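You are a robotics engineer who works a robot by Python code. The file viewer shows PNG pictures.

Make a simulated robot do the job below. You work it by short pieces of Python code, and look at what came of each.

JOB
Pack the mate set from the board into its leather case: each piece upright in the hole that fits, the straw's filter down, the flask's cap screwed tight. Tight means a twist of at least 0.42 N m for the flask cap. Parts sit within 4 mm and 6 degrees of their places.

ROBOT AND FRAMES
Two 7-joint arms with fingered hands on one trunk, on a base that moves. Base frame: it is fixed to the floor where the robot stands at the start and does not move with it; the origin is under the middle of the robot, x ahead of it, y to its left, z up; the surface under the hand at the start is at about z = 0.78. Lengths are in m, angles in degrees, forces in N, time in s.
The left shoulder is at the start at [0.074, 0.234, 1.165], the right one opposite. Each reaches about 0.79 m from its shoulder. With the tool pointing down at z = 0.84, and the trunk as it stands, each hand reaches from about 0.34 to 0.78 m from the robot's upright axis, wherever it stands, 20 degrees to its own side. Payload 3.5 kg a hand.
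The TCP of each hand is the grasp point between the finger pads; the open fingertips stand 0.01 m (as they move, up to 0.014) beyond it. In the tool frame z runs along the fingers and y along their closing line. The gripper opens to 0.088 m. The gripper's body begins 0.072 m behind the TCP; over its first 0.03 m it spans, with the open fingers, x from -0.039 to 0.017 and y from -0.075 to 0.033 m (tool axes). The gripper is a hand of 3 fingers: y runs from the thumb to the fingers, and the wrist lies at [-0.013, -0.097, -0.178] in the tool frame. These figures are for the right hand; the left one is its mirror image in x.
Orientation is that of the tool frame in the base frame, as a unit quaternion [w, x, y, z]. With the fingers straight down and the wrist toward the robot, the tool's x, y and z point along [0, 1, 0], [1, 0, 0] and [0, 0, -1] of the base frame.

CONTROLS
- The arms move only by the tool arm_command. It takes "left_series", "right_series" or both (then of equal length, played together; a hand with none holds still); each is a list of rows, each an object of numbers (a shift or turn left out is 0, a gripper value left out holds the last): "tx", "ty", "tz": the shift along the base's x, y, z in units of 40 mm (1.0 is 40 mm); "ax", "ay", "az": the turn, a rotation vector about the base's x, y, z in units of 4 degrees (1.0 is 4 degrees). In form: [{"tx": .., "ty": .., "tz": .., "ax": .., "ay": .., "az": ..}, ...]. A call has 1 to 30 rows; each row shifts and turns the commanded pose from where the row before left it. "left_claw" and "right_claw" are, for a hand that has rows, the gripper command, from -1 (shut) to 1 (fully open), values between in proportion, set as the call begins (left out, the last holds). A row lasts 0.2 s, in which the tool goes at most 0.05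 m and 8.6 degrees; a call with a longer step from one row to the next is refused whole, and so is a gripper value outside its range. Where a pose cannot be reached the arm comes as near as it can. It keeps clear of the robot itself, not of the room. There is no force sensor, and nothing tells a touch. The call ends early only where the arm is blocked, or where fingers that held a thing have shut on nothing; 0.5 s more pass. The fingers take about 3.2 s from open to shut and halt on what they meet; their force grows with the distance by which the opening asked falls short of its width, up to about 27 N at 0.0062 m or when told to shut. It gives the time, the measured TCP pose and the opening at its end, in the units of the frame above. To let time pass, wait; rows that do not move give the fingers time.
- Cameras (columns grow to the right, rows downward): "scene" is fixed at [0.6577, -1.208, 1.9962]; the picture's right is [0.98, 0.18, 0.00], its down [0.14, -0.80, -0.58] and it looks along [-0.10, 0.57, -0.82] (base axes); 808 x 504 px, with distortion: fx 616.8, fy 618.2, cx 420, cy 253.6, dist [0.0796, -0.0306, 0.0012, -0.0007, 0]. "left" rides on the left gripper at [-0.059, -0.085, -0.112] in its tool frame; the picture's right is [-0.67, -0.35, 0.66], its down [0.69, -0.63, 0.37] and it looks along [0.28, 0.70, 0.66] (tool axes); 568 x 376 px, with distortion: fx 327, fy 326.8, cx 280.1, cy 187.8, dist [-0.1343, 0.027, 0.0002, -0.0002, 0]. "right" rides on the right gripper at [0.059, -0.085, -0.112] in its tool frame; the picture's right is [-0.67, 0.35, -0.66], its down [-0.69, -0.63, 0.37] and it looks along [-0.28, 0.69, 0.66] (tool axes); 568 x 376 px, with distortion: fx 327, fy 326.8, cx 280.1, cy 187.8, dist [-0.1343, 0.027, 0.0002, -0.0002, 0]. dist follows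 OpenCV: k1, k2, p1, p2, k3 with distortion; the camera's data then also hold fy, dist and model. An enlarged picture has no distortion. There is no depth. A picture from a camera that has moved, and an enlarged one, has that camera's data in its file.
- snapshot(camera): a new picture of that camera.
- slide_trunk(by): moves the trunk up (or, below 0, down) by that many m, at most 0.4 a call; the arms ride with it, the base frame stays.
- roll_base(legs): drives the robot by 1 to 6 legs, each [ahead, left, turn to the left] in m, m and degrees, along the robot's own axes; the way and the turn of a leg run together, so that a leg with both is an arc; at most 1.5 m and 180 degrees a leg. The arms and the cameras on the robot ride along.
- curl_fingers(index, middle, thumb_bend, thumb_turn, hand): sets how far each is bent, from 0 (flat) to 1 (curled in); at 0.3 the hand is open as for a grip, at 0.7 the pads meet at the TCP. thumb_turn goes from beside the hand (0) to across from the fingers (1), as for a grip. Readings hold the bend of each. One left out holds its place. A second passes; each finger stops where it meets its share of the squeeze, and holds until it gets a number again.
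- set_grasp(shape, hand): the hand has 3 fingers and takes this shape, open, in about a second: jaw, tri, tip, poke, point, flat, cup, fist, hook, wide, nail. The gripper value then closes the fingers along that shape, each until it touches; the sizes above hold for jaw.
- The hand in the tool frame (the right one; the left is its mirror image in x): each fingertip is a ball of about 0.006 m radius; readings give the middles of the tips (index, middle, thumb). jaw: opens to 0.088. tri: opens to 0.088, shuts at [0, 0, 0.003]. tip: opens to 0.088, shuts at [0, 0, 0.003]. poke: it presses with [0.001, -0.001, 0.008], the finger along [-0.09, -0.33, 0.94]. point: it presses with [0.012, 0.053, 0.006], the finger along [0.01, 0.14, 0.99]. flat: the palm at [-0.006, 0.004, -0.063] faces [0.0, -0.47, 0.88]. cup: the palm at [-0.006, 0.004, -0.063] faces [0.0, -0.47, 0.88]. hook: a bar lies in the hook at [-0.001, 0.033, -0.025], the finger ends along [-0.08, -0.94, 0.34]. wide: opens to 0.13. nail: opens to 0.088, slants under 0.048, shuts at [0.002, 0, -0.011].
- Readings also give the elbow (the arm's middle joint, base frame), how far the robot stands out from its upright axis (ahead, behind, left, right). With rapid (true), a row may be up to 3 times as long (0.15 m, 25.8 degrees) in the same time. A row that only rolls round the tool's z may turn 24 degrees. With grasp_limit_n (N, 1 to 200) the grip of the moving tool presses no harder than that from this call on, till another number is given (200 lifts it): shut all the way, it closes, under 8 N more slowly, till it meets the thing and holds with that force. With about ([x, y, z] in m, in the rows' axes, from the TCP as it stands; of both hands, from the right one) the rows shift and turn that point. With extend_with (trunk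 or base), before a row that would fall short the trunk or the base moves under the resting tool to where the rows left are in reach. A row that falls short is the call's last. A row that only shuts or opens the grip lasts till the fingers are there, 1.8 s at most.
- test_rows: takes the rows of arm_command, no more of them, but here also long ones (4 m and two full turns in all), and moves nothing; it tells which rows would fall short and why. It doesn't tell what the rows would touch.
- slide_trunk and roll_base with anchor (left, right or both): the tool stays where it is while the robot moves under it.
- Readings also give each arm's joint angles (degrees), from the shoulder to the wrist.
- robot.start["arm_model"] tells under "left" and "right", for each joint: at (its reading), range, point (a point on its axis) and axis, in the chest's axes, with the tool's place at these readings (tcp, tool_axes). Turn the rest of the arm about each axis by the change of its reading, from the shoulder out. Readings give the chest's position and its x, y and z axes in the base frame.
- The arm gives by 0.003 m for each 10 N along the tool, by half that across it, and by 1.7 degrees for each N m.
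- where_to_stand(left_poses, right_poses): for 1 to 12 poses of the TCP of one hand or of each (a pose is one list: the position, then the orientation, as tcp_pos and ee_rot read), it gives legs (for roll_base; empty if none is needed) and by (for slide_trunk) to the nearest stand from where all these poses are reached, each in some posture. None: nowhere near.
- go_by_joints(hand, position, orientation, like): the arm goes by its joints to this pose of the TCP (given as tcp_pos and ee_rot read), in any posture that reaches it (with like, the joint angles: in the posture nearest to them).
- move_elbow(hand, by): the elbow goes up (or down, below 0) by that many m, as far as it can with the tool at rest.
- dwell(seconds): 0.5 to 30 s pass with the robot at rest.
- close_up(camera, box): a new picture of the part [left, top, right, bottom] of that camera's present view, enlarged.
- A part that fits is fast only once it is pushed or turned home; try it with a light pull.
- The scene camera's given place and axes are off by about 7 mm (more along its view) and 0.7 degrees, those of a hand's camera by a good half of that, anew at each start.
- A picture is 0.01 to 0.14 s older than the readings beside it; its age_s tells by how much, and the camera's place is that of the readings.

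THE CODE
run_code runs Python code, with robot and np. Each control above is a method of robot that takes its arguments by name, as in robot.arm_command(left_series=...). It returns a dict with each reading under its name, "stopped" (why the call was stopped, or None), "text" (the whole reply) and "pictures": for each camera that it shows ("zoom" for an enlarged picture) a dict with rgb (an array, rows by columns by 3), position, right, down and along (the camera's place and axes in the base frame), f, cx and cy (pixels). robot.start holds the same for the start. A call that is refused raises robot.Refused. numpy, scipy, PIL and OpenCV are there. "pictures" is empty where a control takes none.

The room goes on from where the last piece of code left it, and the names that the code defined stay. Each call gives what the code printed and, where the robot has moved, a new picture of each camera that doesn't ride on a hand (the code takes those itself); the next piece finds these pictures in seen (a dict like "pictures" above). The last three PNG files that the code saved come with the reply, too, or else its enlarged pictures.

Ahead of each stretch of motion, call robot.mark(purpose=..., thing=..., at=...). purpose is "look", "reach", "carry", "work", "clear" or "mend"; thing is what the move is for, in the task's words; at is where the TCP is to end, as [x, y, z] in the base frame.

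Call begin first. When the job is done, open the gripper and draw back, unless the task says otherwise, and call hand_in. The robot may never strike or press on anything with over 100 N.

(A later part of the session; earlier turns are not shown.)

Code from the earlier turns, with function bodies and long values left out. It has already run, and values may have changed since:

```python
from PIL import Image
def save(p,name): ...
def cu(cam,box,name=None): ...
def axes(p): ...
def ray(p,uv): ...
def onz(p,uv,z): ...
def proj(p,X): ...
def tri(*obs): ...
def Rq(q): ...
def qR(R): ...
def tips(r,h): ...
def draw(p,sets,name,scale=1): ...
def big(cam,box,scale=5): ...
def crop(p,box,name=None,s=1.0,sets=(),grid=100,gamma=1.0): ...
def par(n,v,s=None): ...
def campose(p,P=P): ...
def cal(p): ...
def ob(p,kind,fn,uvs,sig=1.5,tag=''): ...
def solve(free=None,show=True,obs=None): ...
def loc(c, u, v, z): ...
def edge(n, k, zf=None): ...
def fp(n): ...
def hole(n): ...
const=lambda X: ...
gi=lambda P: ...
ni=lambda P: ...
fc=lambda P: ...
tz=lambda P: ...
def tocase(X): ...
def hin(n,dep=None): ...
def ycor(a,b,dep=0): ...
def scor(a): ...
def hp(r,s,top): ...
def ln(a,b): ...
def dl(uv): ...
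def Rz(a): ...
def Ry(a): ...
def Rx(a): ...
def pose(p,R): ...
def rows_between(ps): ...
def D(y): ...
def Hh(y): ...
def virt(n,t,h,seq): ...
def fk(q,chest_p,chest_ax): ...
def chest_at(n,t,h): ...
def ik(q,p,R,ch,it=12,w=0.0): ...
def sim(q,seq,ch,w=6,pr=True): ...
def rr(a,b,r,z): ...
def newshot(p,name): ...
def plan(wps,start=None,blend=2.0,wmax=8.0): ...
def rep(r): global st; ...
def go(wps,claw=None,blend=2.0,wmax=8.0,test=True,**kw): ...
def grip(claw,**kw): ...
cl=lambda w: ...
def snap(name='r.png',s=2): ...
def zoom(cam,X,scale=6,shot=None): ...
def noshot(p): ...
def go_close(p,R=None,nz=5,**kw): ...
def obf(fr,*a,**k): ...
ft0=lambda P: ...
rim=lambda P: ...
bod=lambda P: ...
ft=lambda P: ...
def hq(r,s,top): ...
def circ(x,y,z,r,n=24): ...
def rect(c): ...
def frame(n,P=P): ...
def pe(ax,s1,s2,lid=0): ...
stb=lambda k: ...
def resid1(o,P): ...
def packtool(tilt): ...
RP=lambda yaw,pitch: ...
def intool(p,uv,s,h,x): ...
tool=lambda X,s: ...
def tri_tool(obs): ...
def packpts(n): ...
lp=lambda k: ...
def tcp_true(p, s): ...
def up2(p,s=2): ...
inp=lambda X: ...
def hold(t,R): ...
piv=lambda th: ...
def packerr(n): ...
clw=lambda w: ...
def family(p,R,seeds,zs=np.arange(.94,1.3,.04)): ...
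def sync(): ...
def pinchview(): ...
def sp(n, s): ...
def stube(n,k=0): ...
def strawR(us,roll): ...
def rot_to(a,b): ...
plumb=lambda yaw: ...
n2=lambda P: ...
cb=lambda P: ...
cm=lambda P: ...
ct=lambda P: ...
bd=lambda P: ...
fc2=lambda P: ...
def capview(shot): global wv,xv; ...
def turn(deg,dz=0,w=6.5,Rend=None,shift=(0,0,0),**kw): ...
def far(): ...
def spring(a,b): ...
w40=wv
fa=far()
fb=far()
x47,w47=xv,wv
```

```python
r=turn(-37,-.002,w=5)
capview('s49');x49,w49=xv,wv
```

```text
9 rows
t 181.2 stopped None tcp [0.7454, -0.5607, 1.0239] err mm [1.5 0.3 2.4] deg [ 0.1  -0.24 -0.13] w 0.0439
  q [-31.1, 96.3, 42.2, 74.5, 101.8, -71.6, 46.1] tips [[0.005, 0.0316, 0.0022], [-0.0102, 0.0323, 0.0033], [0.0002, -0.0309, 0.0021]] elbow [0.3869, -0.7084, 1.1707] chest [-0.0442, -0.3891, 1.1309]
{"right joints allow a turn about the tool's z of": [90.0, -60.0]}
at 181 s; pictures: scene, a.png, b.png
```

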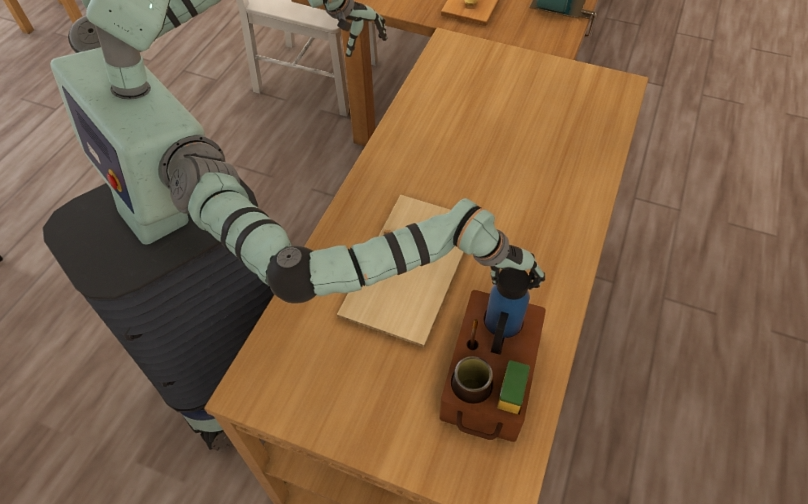

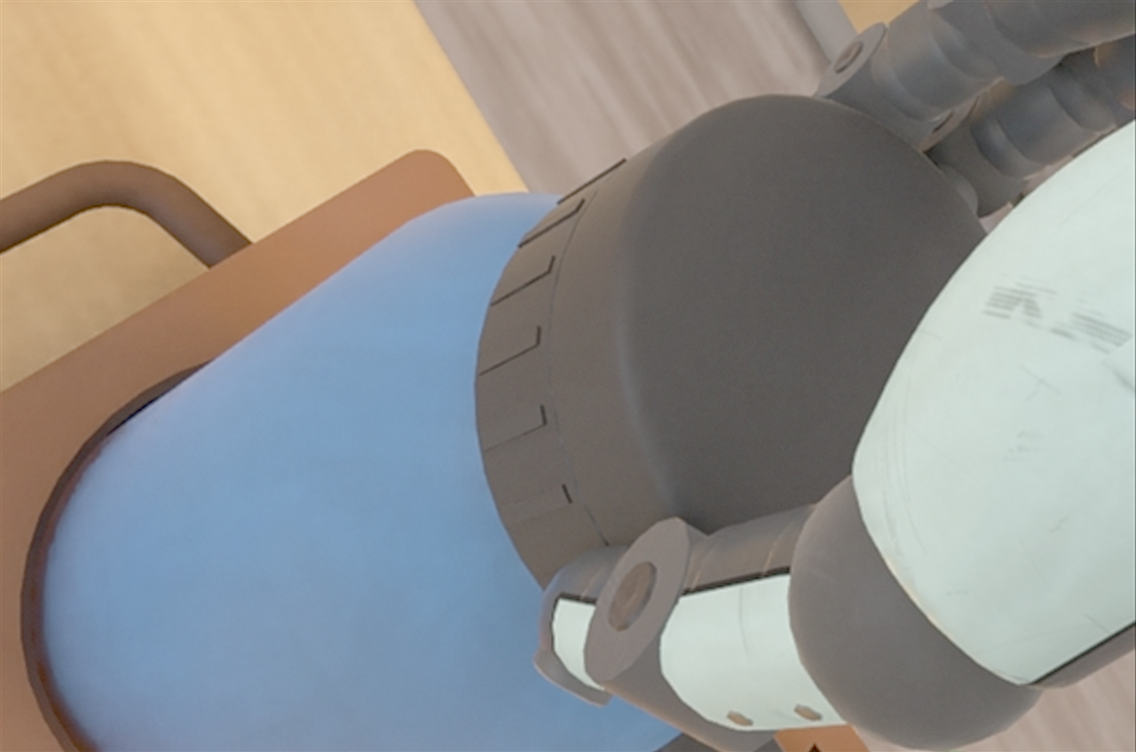

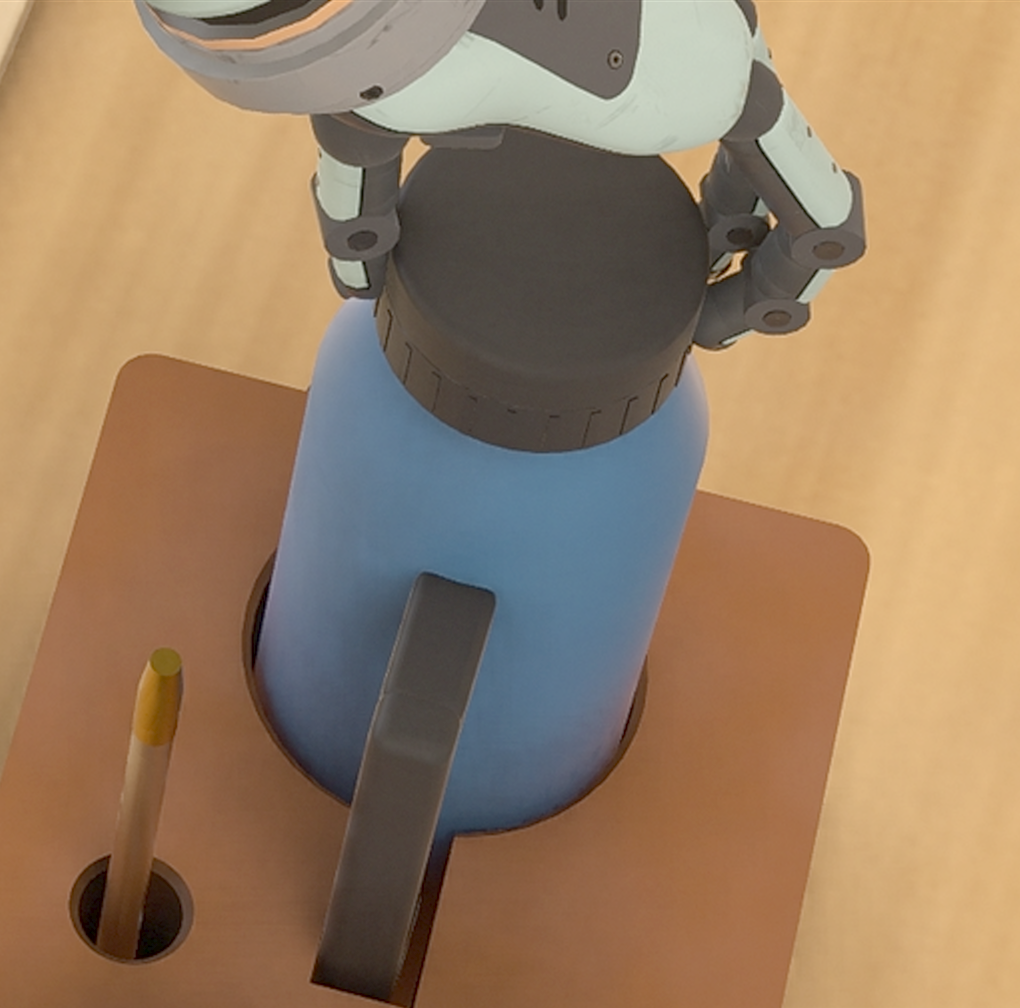

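```python
r=turn(-37,-.0006,w=5,shift=(.0005,0,0))
capview('s50');x50,w50=xv,wv
```

```text
9 rows
t 183.2 stopped None tcp [0.7469, -0.5629, 1.0238] err mm [ 1.1 -1.   2.9] deg [ 0.12 -0.2   0.08] w 0.0439
  q [-37.1, 108.4, 36.8, 73.8, 99.1, -83.9, 96.0] tips [[0.0058, 0.0304, 0.0024], [-0.0081, 0.032, 0.0031], [0.0002, -0.0309, 0.0021]] elbow [0.4004, -0.6724, 1.2166] chest [-0.0441, -0.3889, 1.1309]
{"right joints allow a turn about the tool's z of": [50.0, -100.0]}
at 183 s; pictures: scene, a.png, b.png
```

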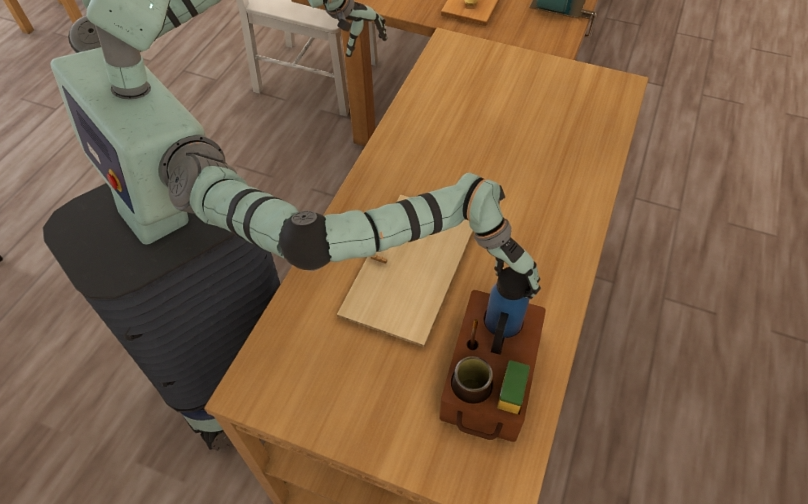

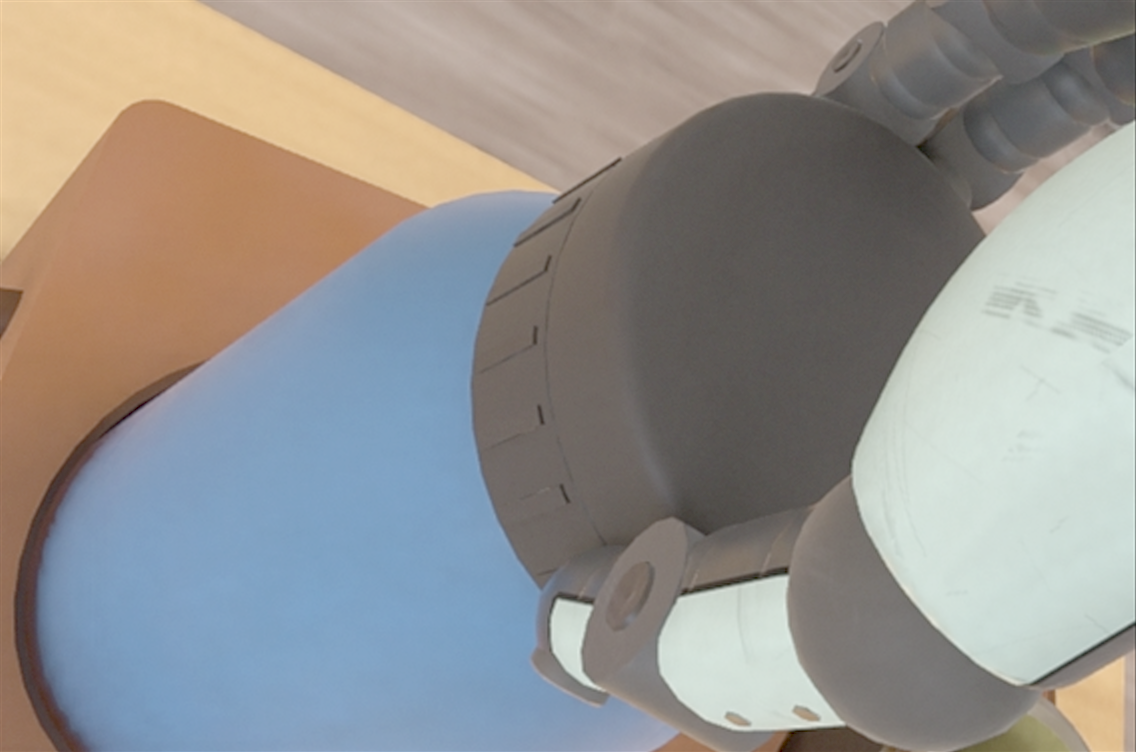

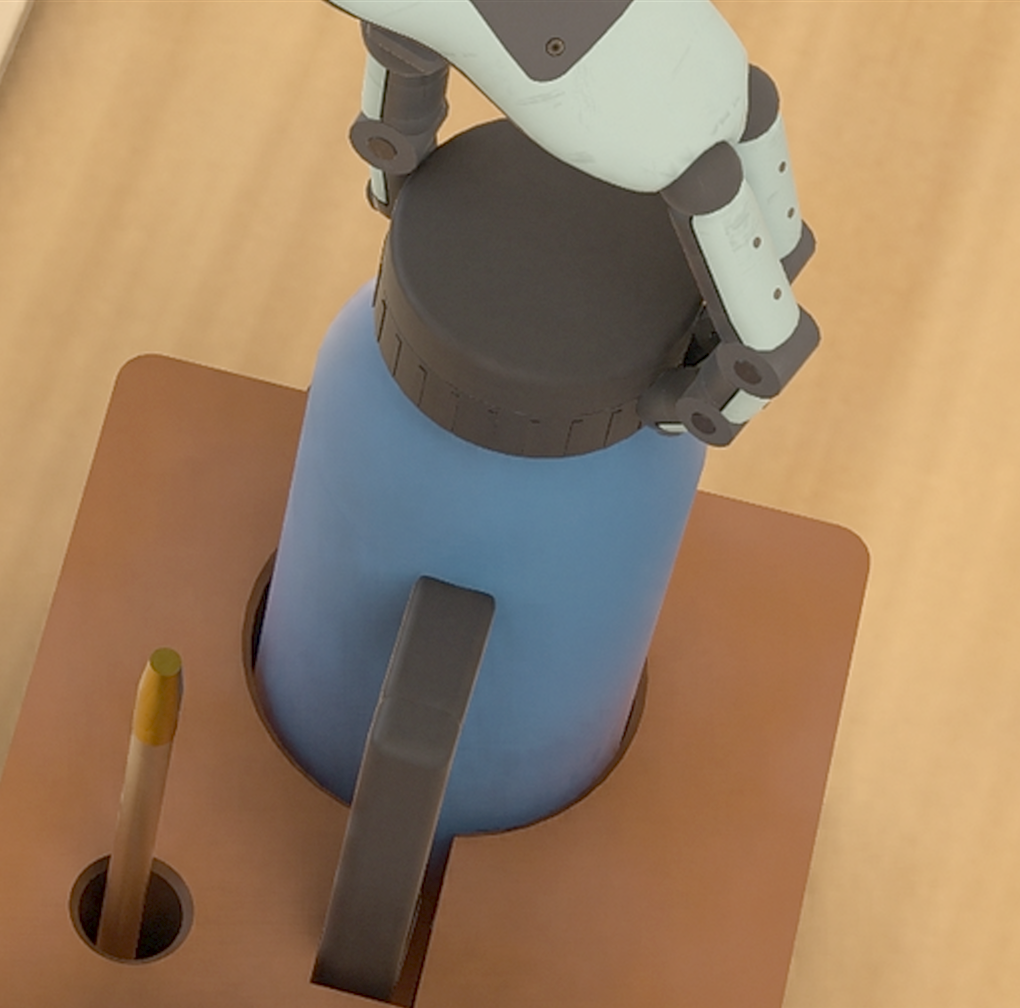

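```python
r=turn(-42,-.0004,w=5)
capview('s51');x51,w51=xv,wv
```

```text
10 rows
t 185.5 stopped None tcp [0.7479, -0.5631, 1.023] err mm [1.5 0.6 2.5] deg [ 0.    0.   -0.11] w 0.0439
  q [-56.7, 132.0, 30.3, 49.7, 131.6, -97.6, 129.4] tips [[0.0055, 0.0313, 0.0029], [-0.0091, 0.0325, 0.0022], [0.0021, -0.0315, 0.002]] elbow [0.4312, -0.5628, 1.2445] chest [-0.0446, -0.3886, 1.1309]
{"right joints allow a turn about the tool's z of": [10.0, -140.0]}
at 185 s; pictures: scene, a.png, b.png
```

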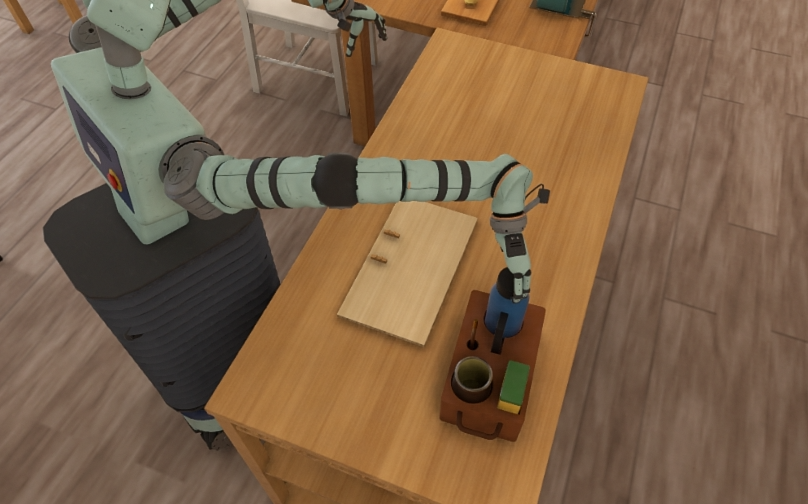

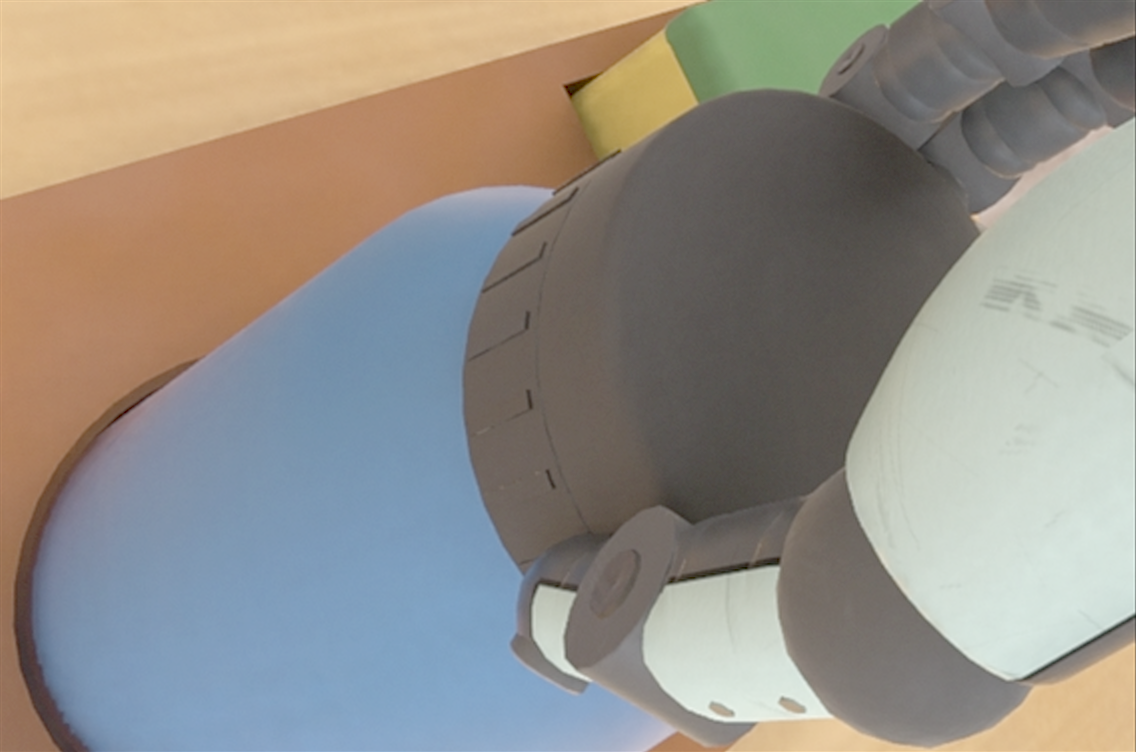

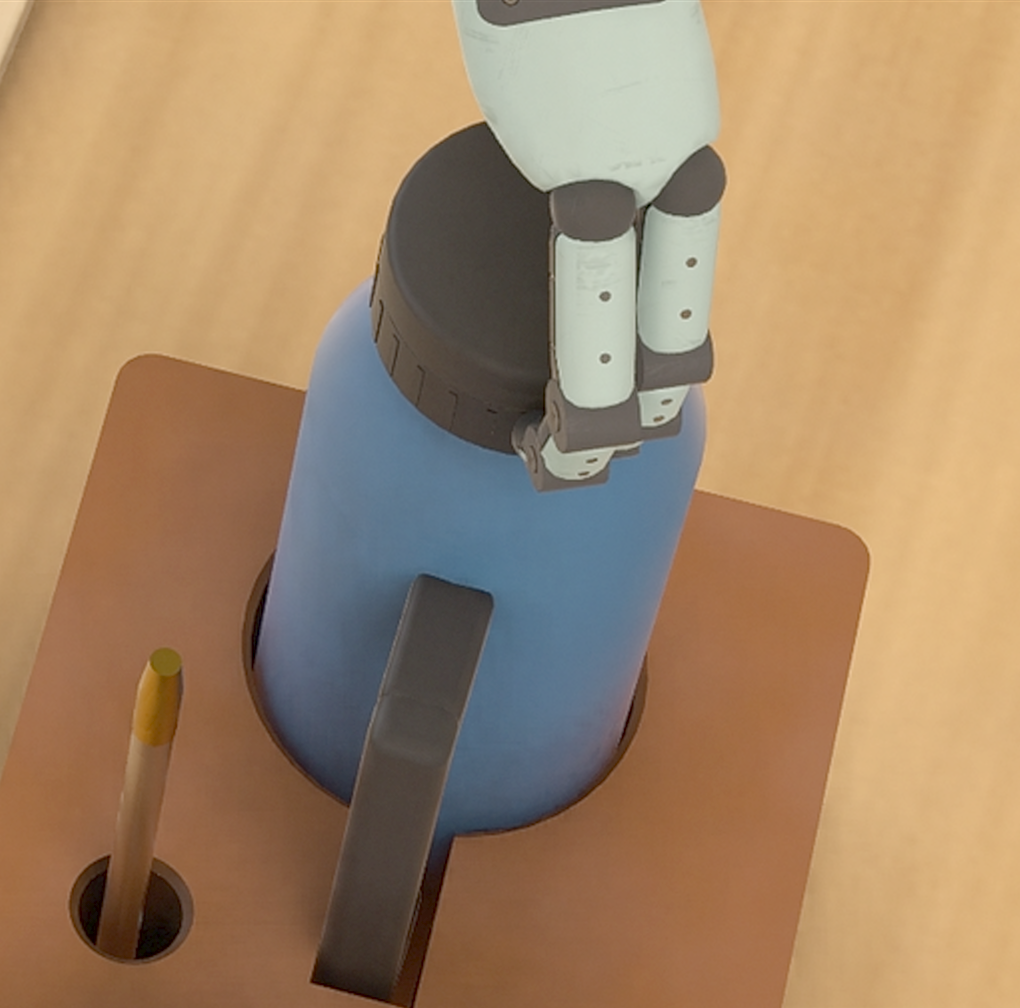

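```python
fa=far()
robot.mark(purpose='work',thing='flask cap',at=[0.742,-0.5616,1.022])
grip(cl(.074))
fb=far()
try: spring(fa,fb)
except Exception as e: print(e)
capview('s52');x52,w52=xv,wv
turn(130,.0018,w=8,shift=(-.0005,0,0))
grip(-1)
capview('s53');x53,w53=xv,wv
Image.fromarray(np.hstack([np.asarray(p['rgb'])[80:640,280:740] for p in (w47,w52)]).astype('uint8')).resize((1840,1120),Image.LANCZOS).save('c.png')
```

```text
t 187.1 stopped None tcp [0.7479, -0.5629, 1.0225] err mm [1.5 0.8 2. ] deg [ 0.11  0.02 -0.11] w 0.0771
  q [-56.6, 132.0, 30.2, 49.9, 131.6, -97.5, 129.4] tips [[0.0044, 0.0427, 0.0041], [-0.0093, 0.0433, 0.0028], [-0.0007, -0.0436, 0.003]] elbow [0.431, -0.5651, 1.2467] chest [-0.0441, -0.389, 1.1309]
{"right joints allow a turn about the tool's z of": [10.0, -140.0]}
hand yaw change deg [-0.066 -0.041 -0.021] 92
19 rows
t 191.3 stopped None tcp [0.7434, -0.5619, 1.0244] err mm [ 1.7 -0.4  2.1] deg [ 0.28  0.16 -0.1 ] w 0.0758
  q [8.3, 94.0, 13.8, 47.6, 139.8, -91.8, -22.1] tips [[0.0044, 0.0427, 0.0041], [-0.0093, 0.0433, 0.0028], [-0.0007, -0.0436, 0.003]] elbow [0.4184, -0.6706, 1.1493] chest [-0.0438, -0.3891, 1.1292]
{"right joints allow a turn about the tool's z of": [140.0, -10.0]}
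t 193.2 stopped None tcp [0.7427, -0.5618, 1.0232] err mm [ 1.  -0.3  0.9] deg [0.39 0.13 0.04] w 0.0504
  q [8.3, 94.0, 13.9, 47.6, 139.6, -91.7, -22.0] tips [[0.0061, 0.0284, 0.0027], [-0.0088, 0.0312, 0.0025], [-0.0002, -0.0328, 0.0027]] elbow [0.4184, -0.6706, 1.1493] chest [-0.0436, -0.3891, 1.1292]
{"right joints allow a turn about the tool's z of": [140.0, -10.0]}
at 193 s; pictures: scene, a.png, b.png, c.png
```

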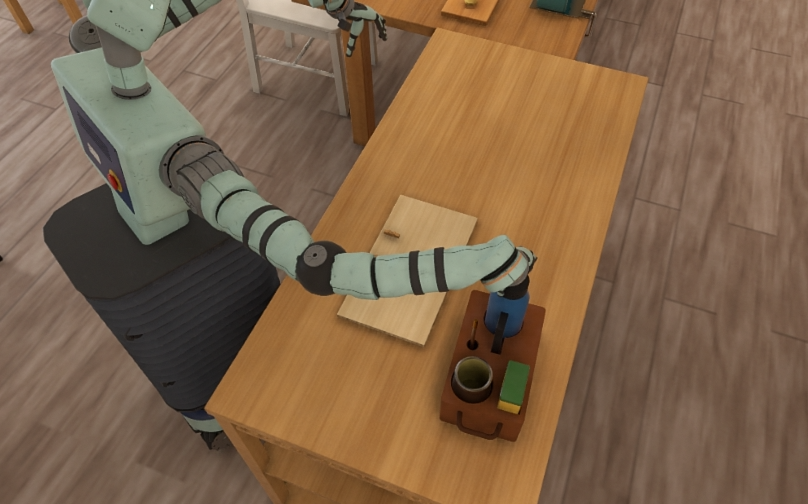

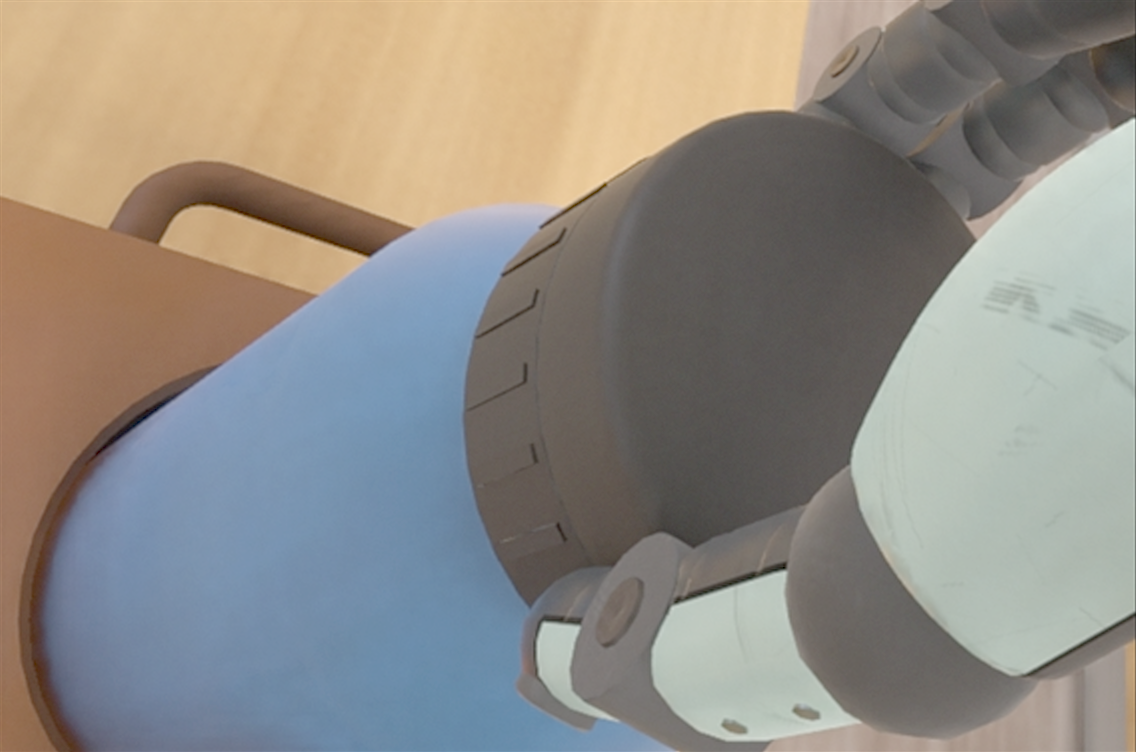

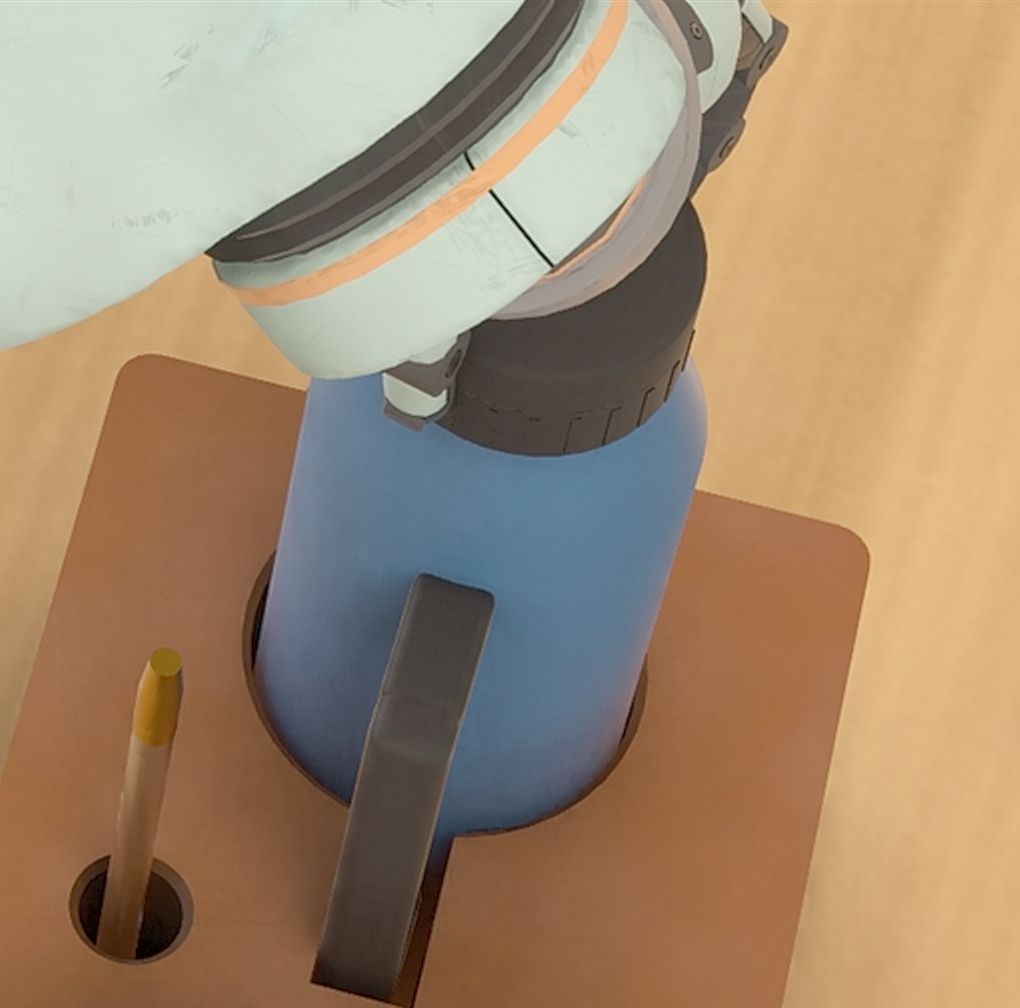

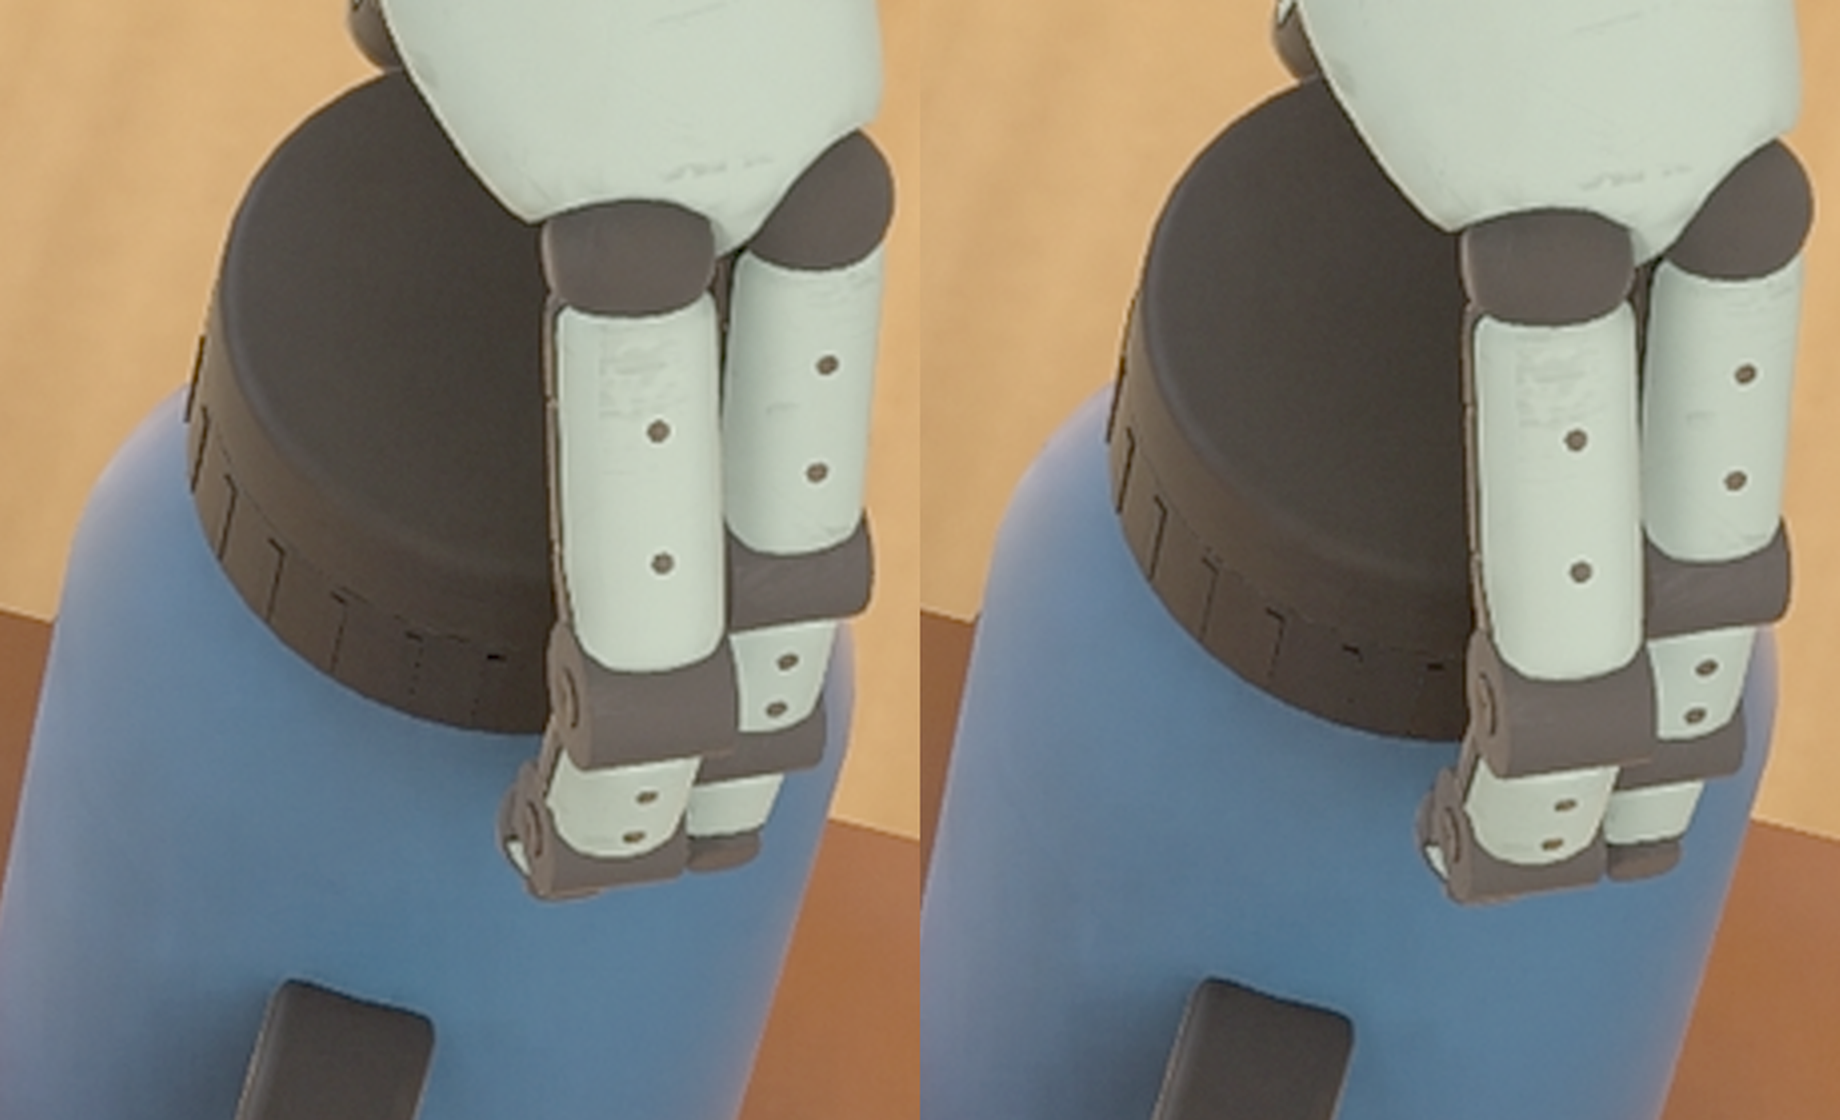

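```python
r=turn(-37,-.002,w=5)
capview('s54');x54,w54=xv,wv
```

```text
9 rows
t 195.5 stopped None tcp [0.7435, -0.5616, 1.0222] err mm [ 0.2 -0.6  1.9] deg [-0.03 -0.25  0.02] w 0.0453
  q [-29.9, 95.4, 42.0, 70.5, 111.7, -69.1, 24.3] tips [[0.0061, 0.0284, 0.0027], [-0.0088, 0.0312, 0.0025], [0.0007, -0.0335, 0.0031]] elbow [0.3859, -0.7069, 1.1658] chest [-0.0431, -0.3892, 1.1287]
{"right joints allow a turn about the tool's z of": [100.0, -50.0]}
at 195 s; pictures: scene, a.png, b.png
```

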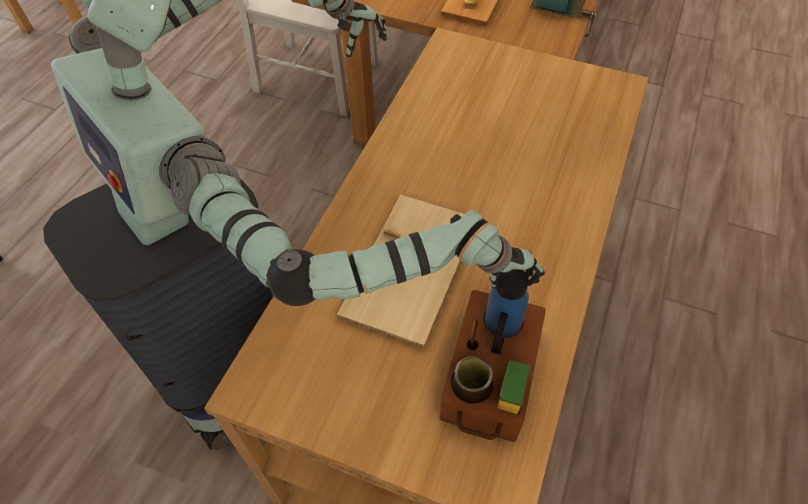

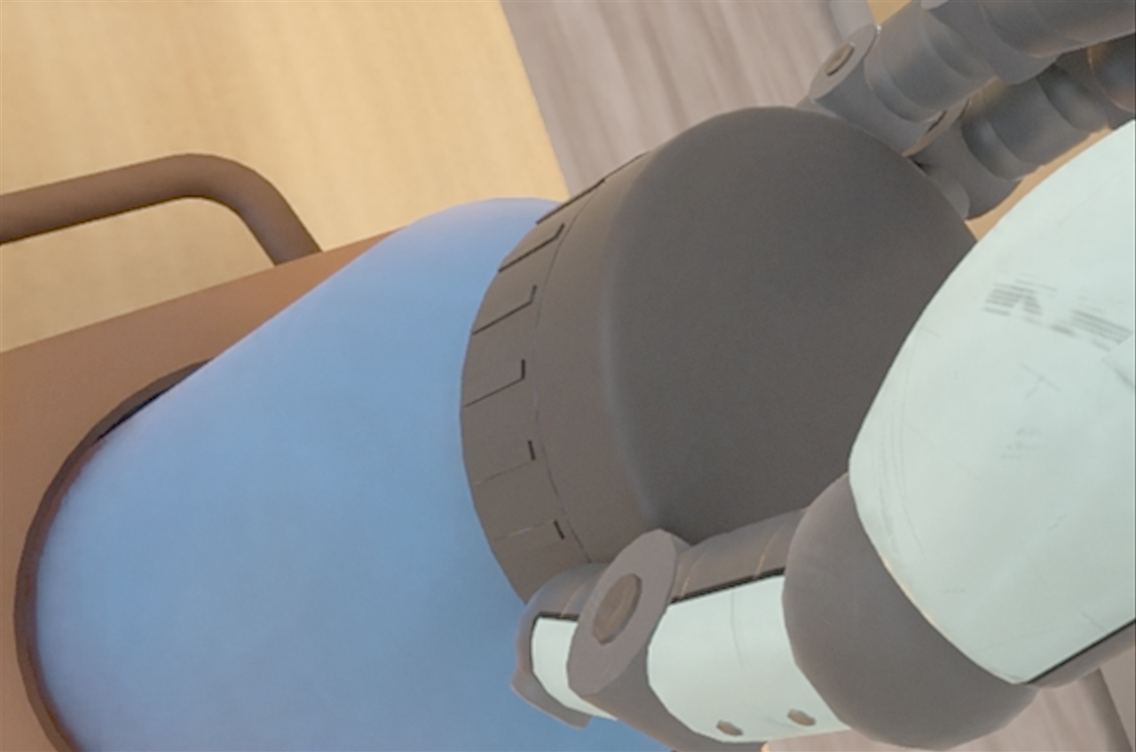

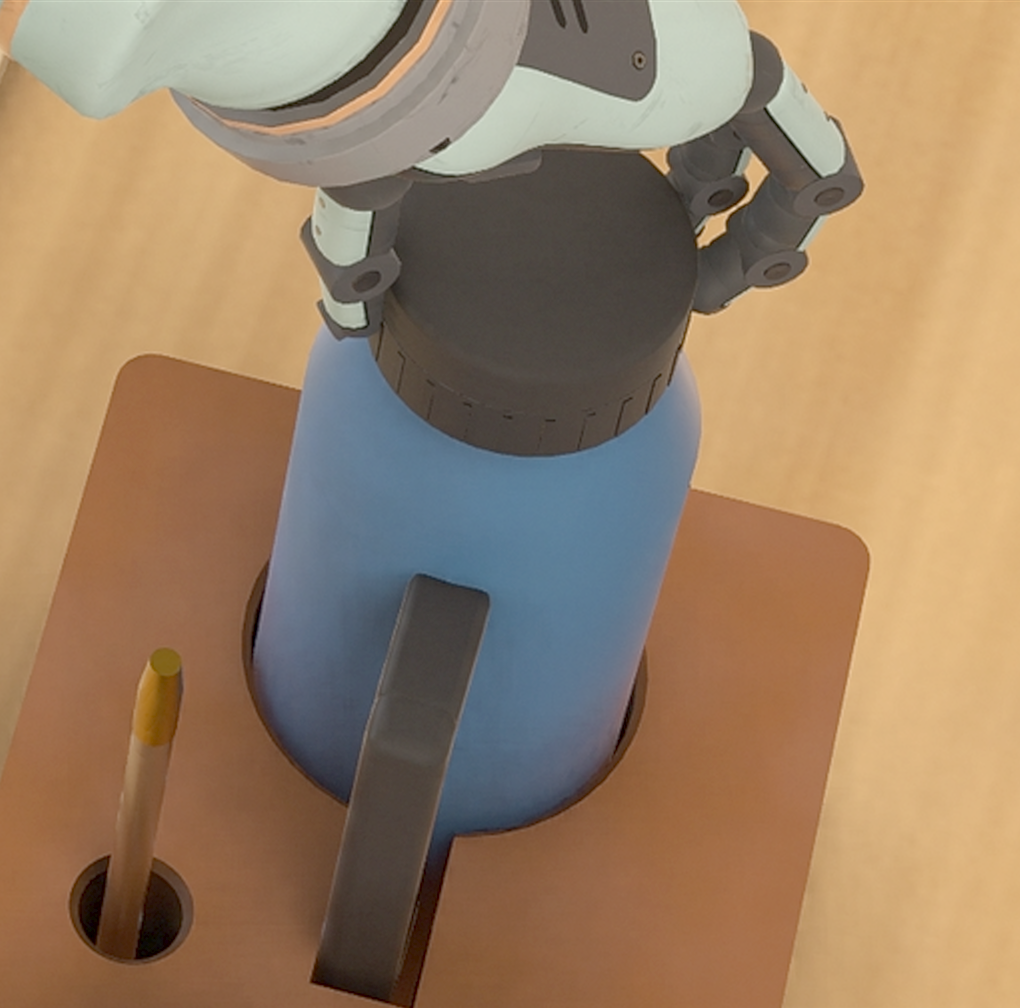

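```python
r=turn(-37,-.0006,w=5,shift=(.001,0,0))
capview('s55');x55,w55=xv,wv
```

```text
9 rows
t 197.5 stopped None tcp [0.7483, -0.5622, 1.0208] err mm [ 2.4 -0.7  1.1] deg [ 0.21 -0.27  0.05] w 0.0449
  q [-38.3, 102.8, 42.9, 75.9, 96.3, -77.9, 78.8] tips [[0.0061, 0.0284, 0.0027], [-0.0088, 0.0312, 0.0025], [0.0009, -0.0341, 0.0033]] elbow [0.3921, -0.6912, 1.1979] chest [-0.0431, -0.3888, 1.1287]
{"right joints allow a turn about the tool's z of": [60.0, -80.0]}
at 197 s; pictures: scene, a.png, b.png
```

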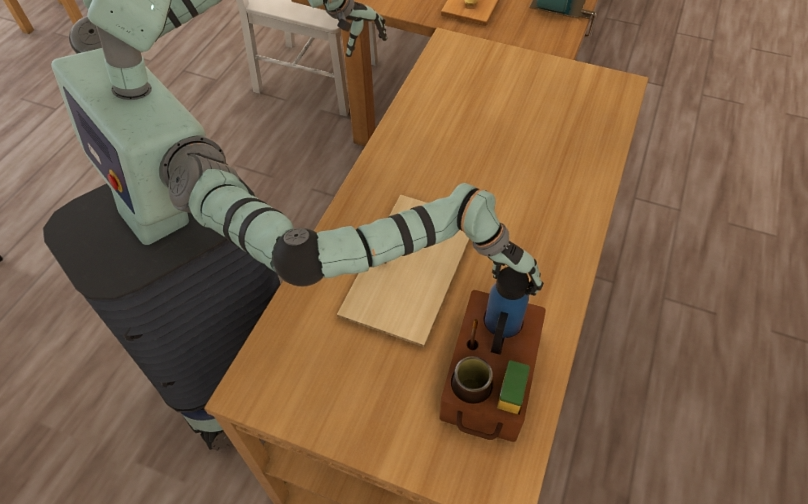

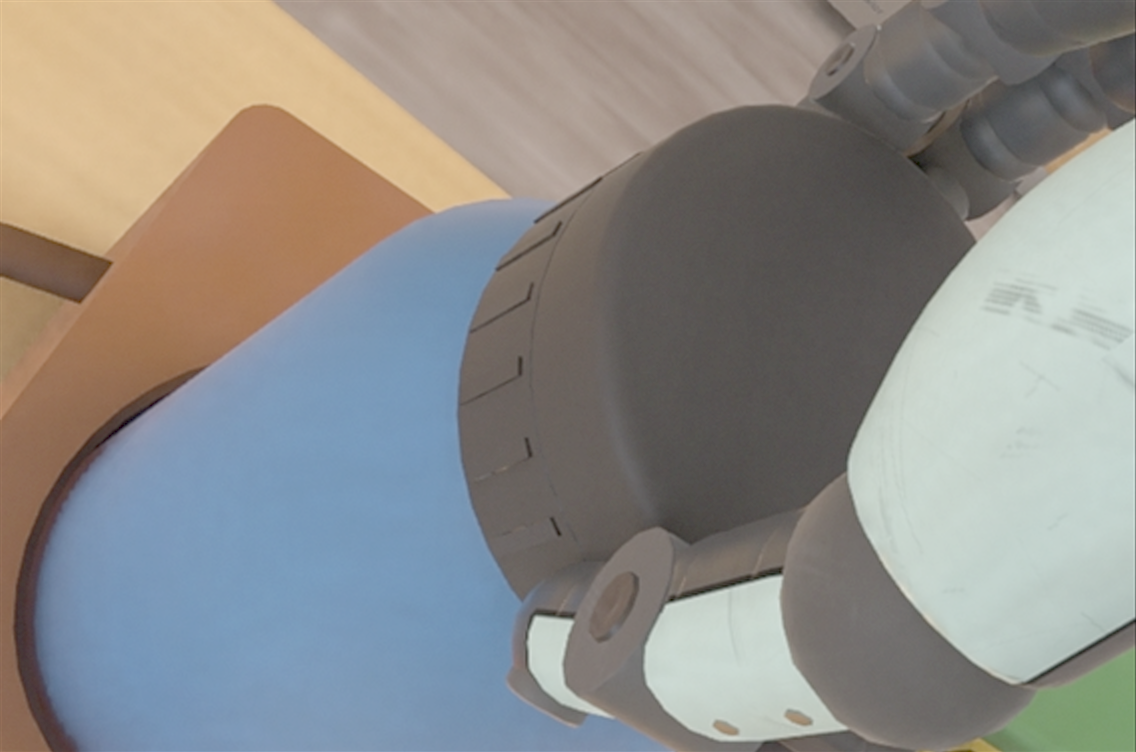

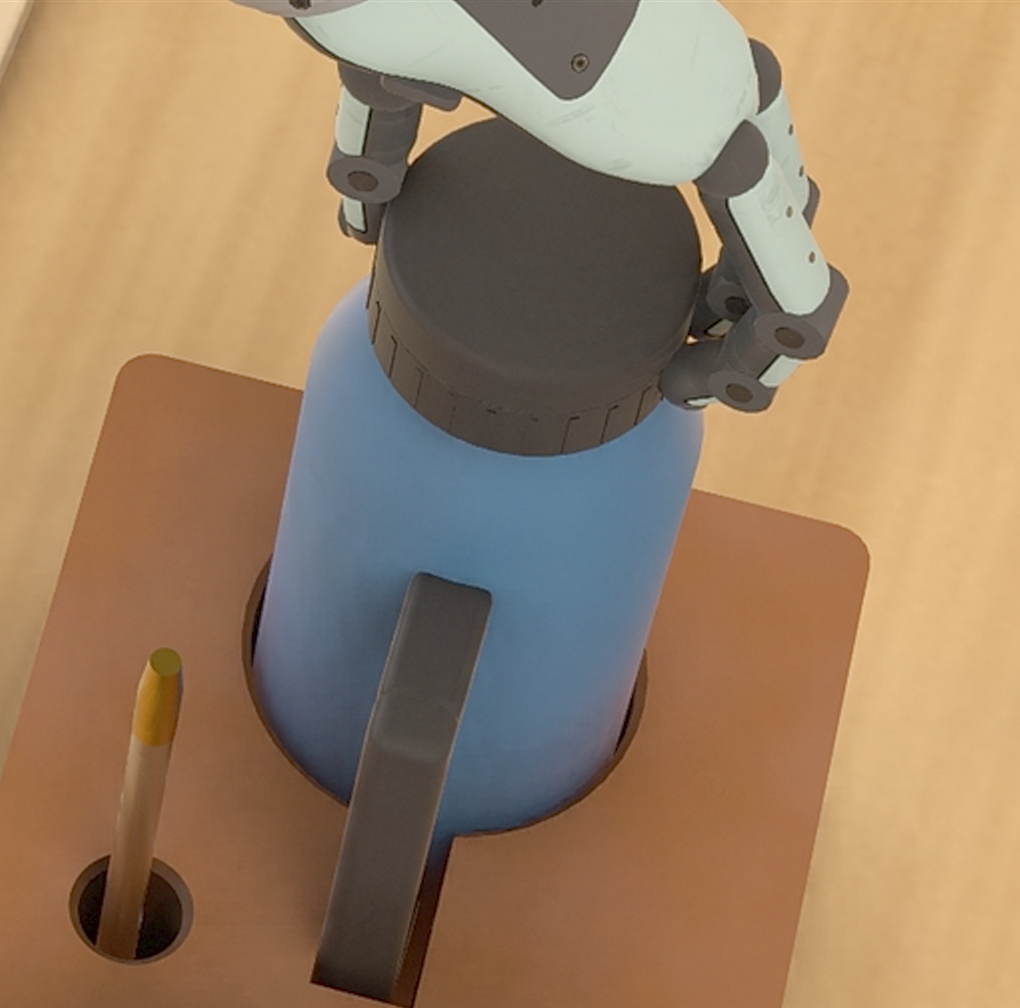

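```python
r=turn(-26,-.0004,w=4.5)
capview('s56');x56,w56=xv,wv
```

```text
8 rows
t 199.3 stopped None tcp [0.7488, -0.5604, 1.0226] err mm [2.2 2.  3.3] deg [-0.17 -0.46  0.8 ] w 0.0449
  q [-41.8, 114.1, 36.3, 70.3, 103.9, -87.6, 107.9] tips [[0.0044, 0.029, 0.0032], [-0.0084, 0.0323, 0.0027], [-0.0038, -0.0332, 0.0021]] elbow [0.4084, -0.6482, 1.2295] chest [-0.0438, -0.388, 1.127]
{"right joints allow a turn about the tool's z of": [40.0, -110.0]}
at 199 s; pictures: scene, a.png, b.png
```

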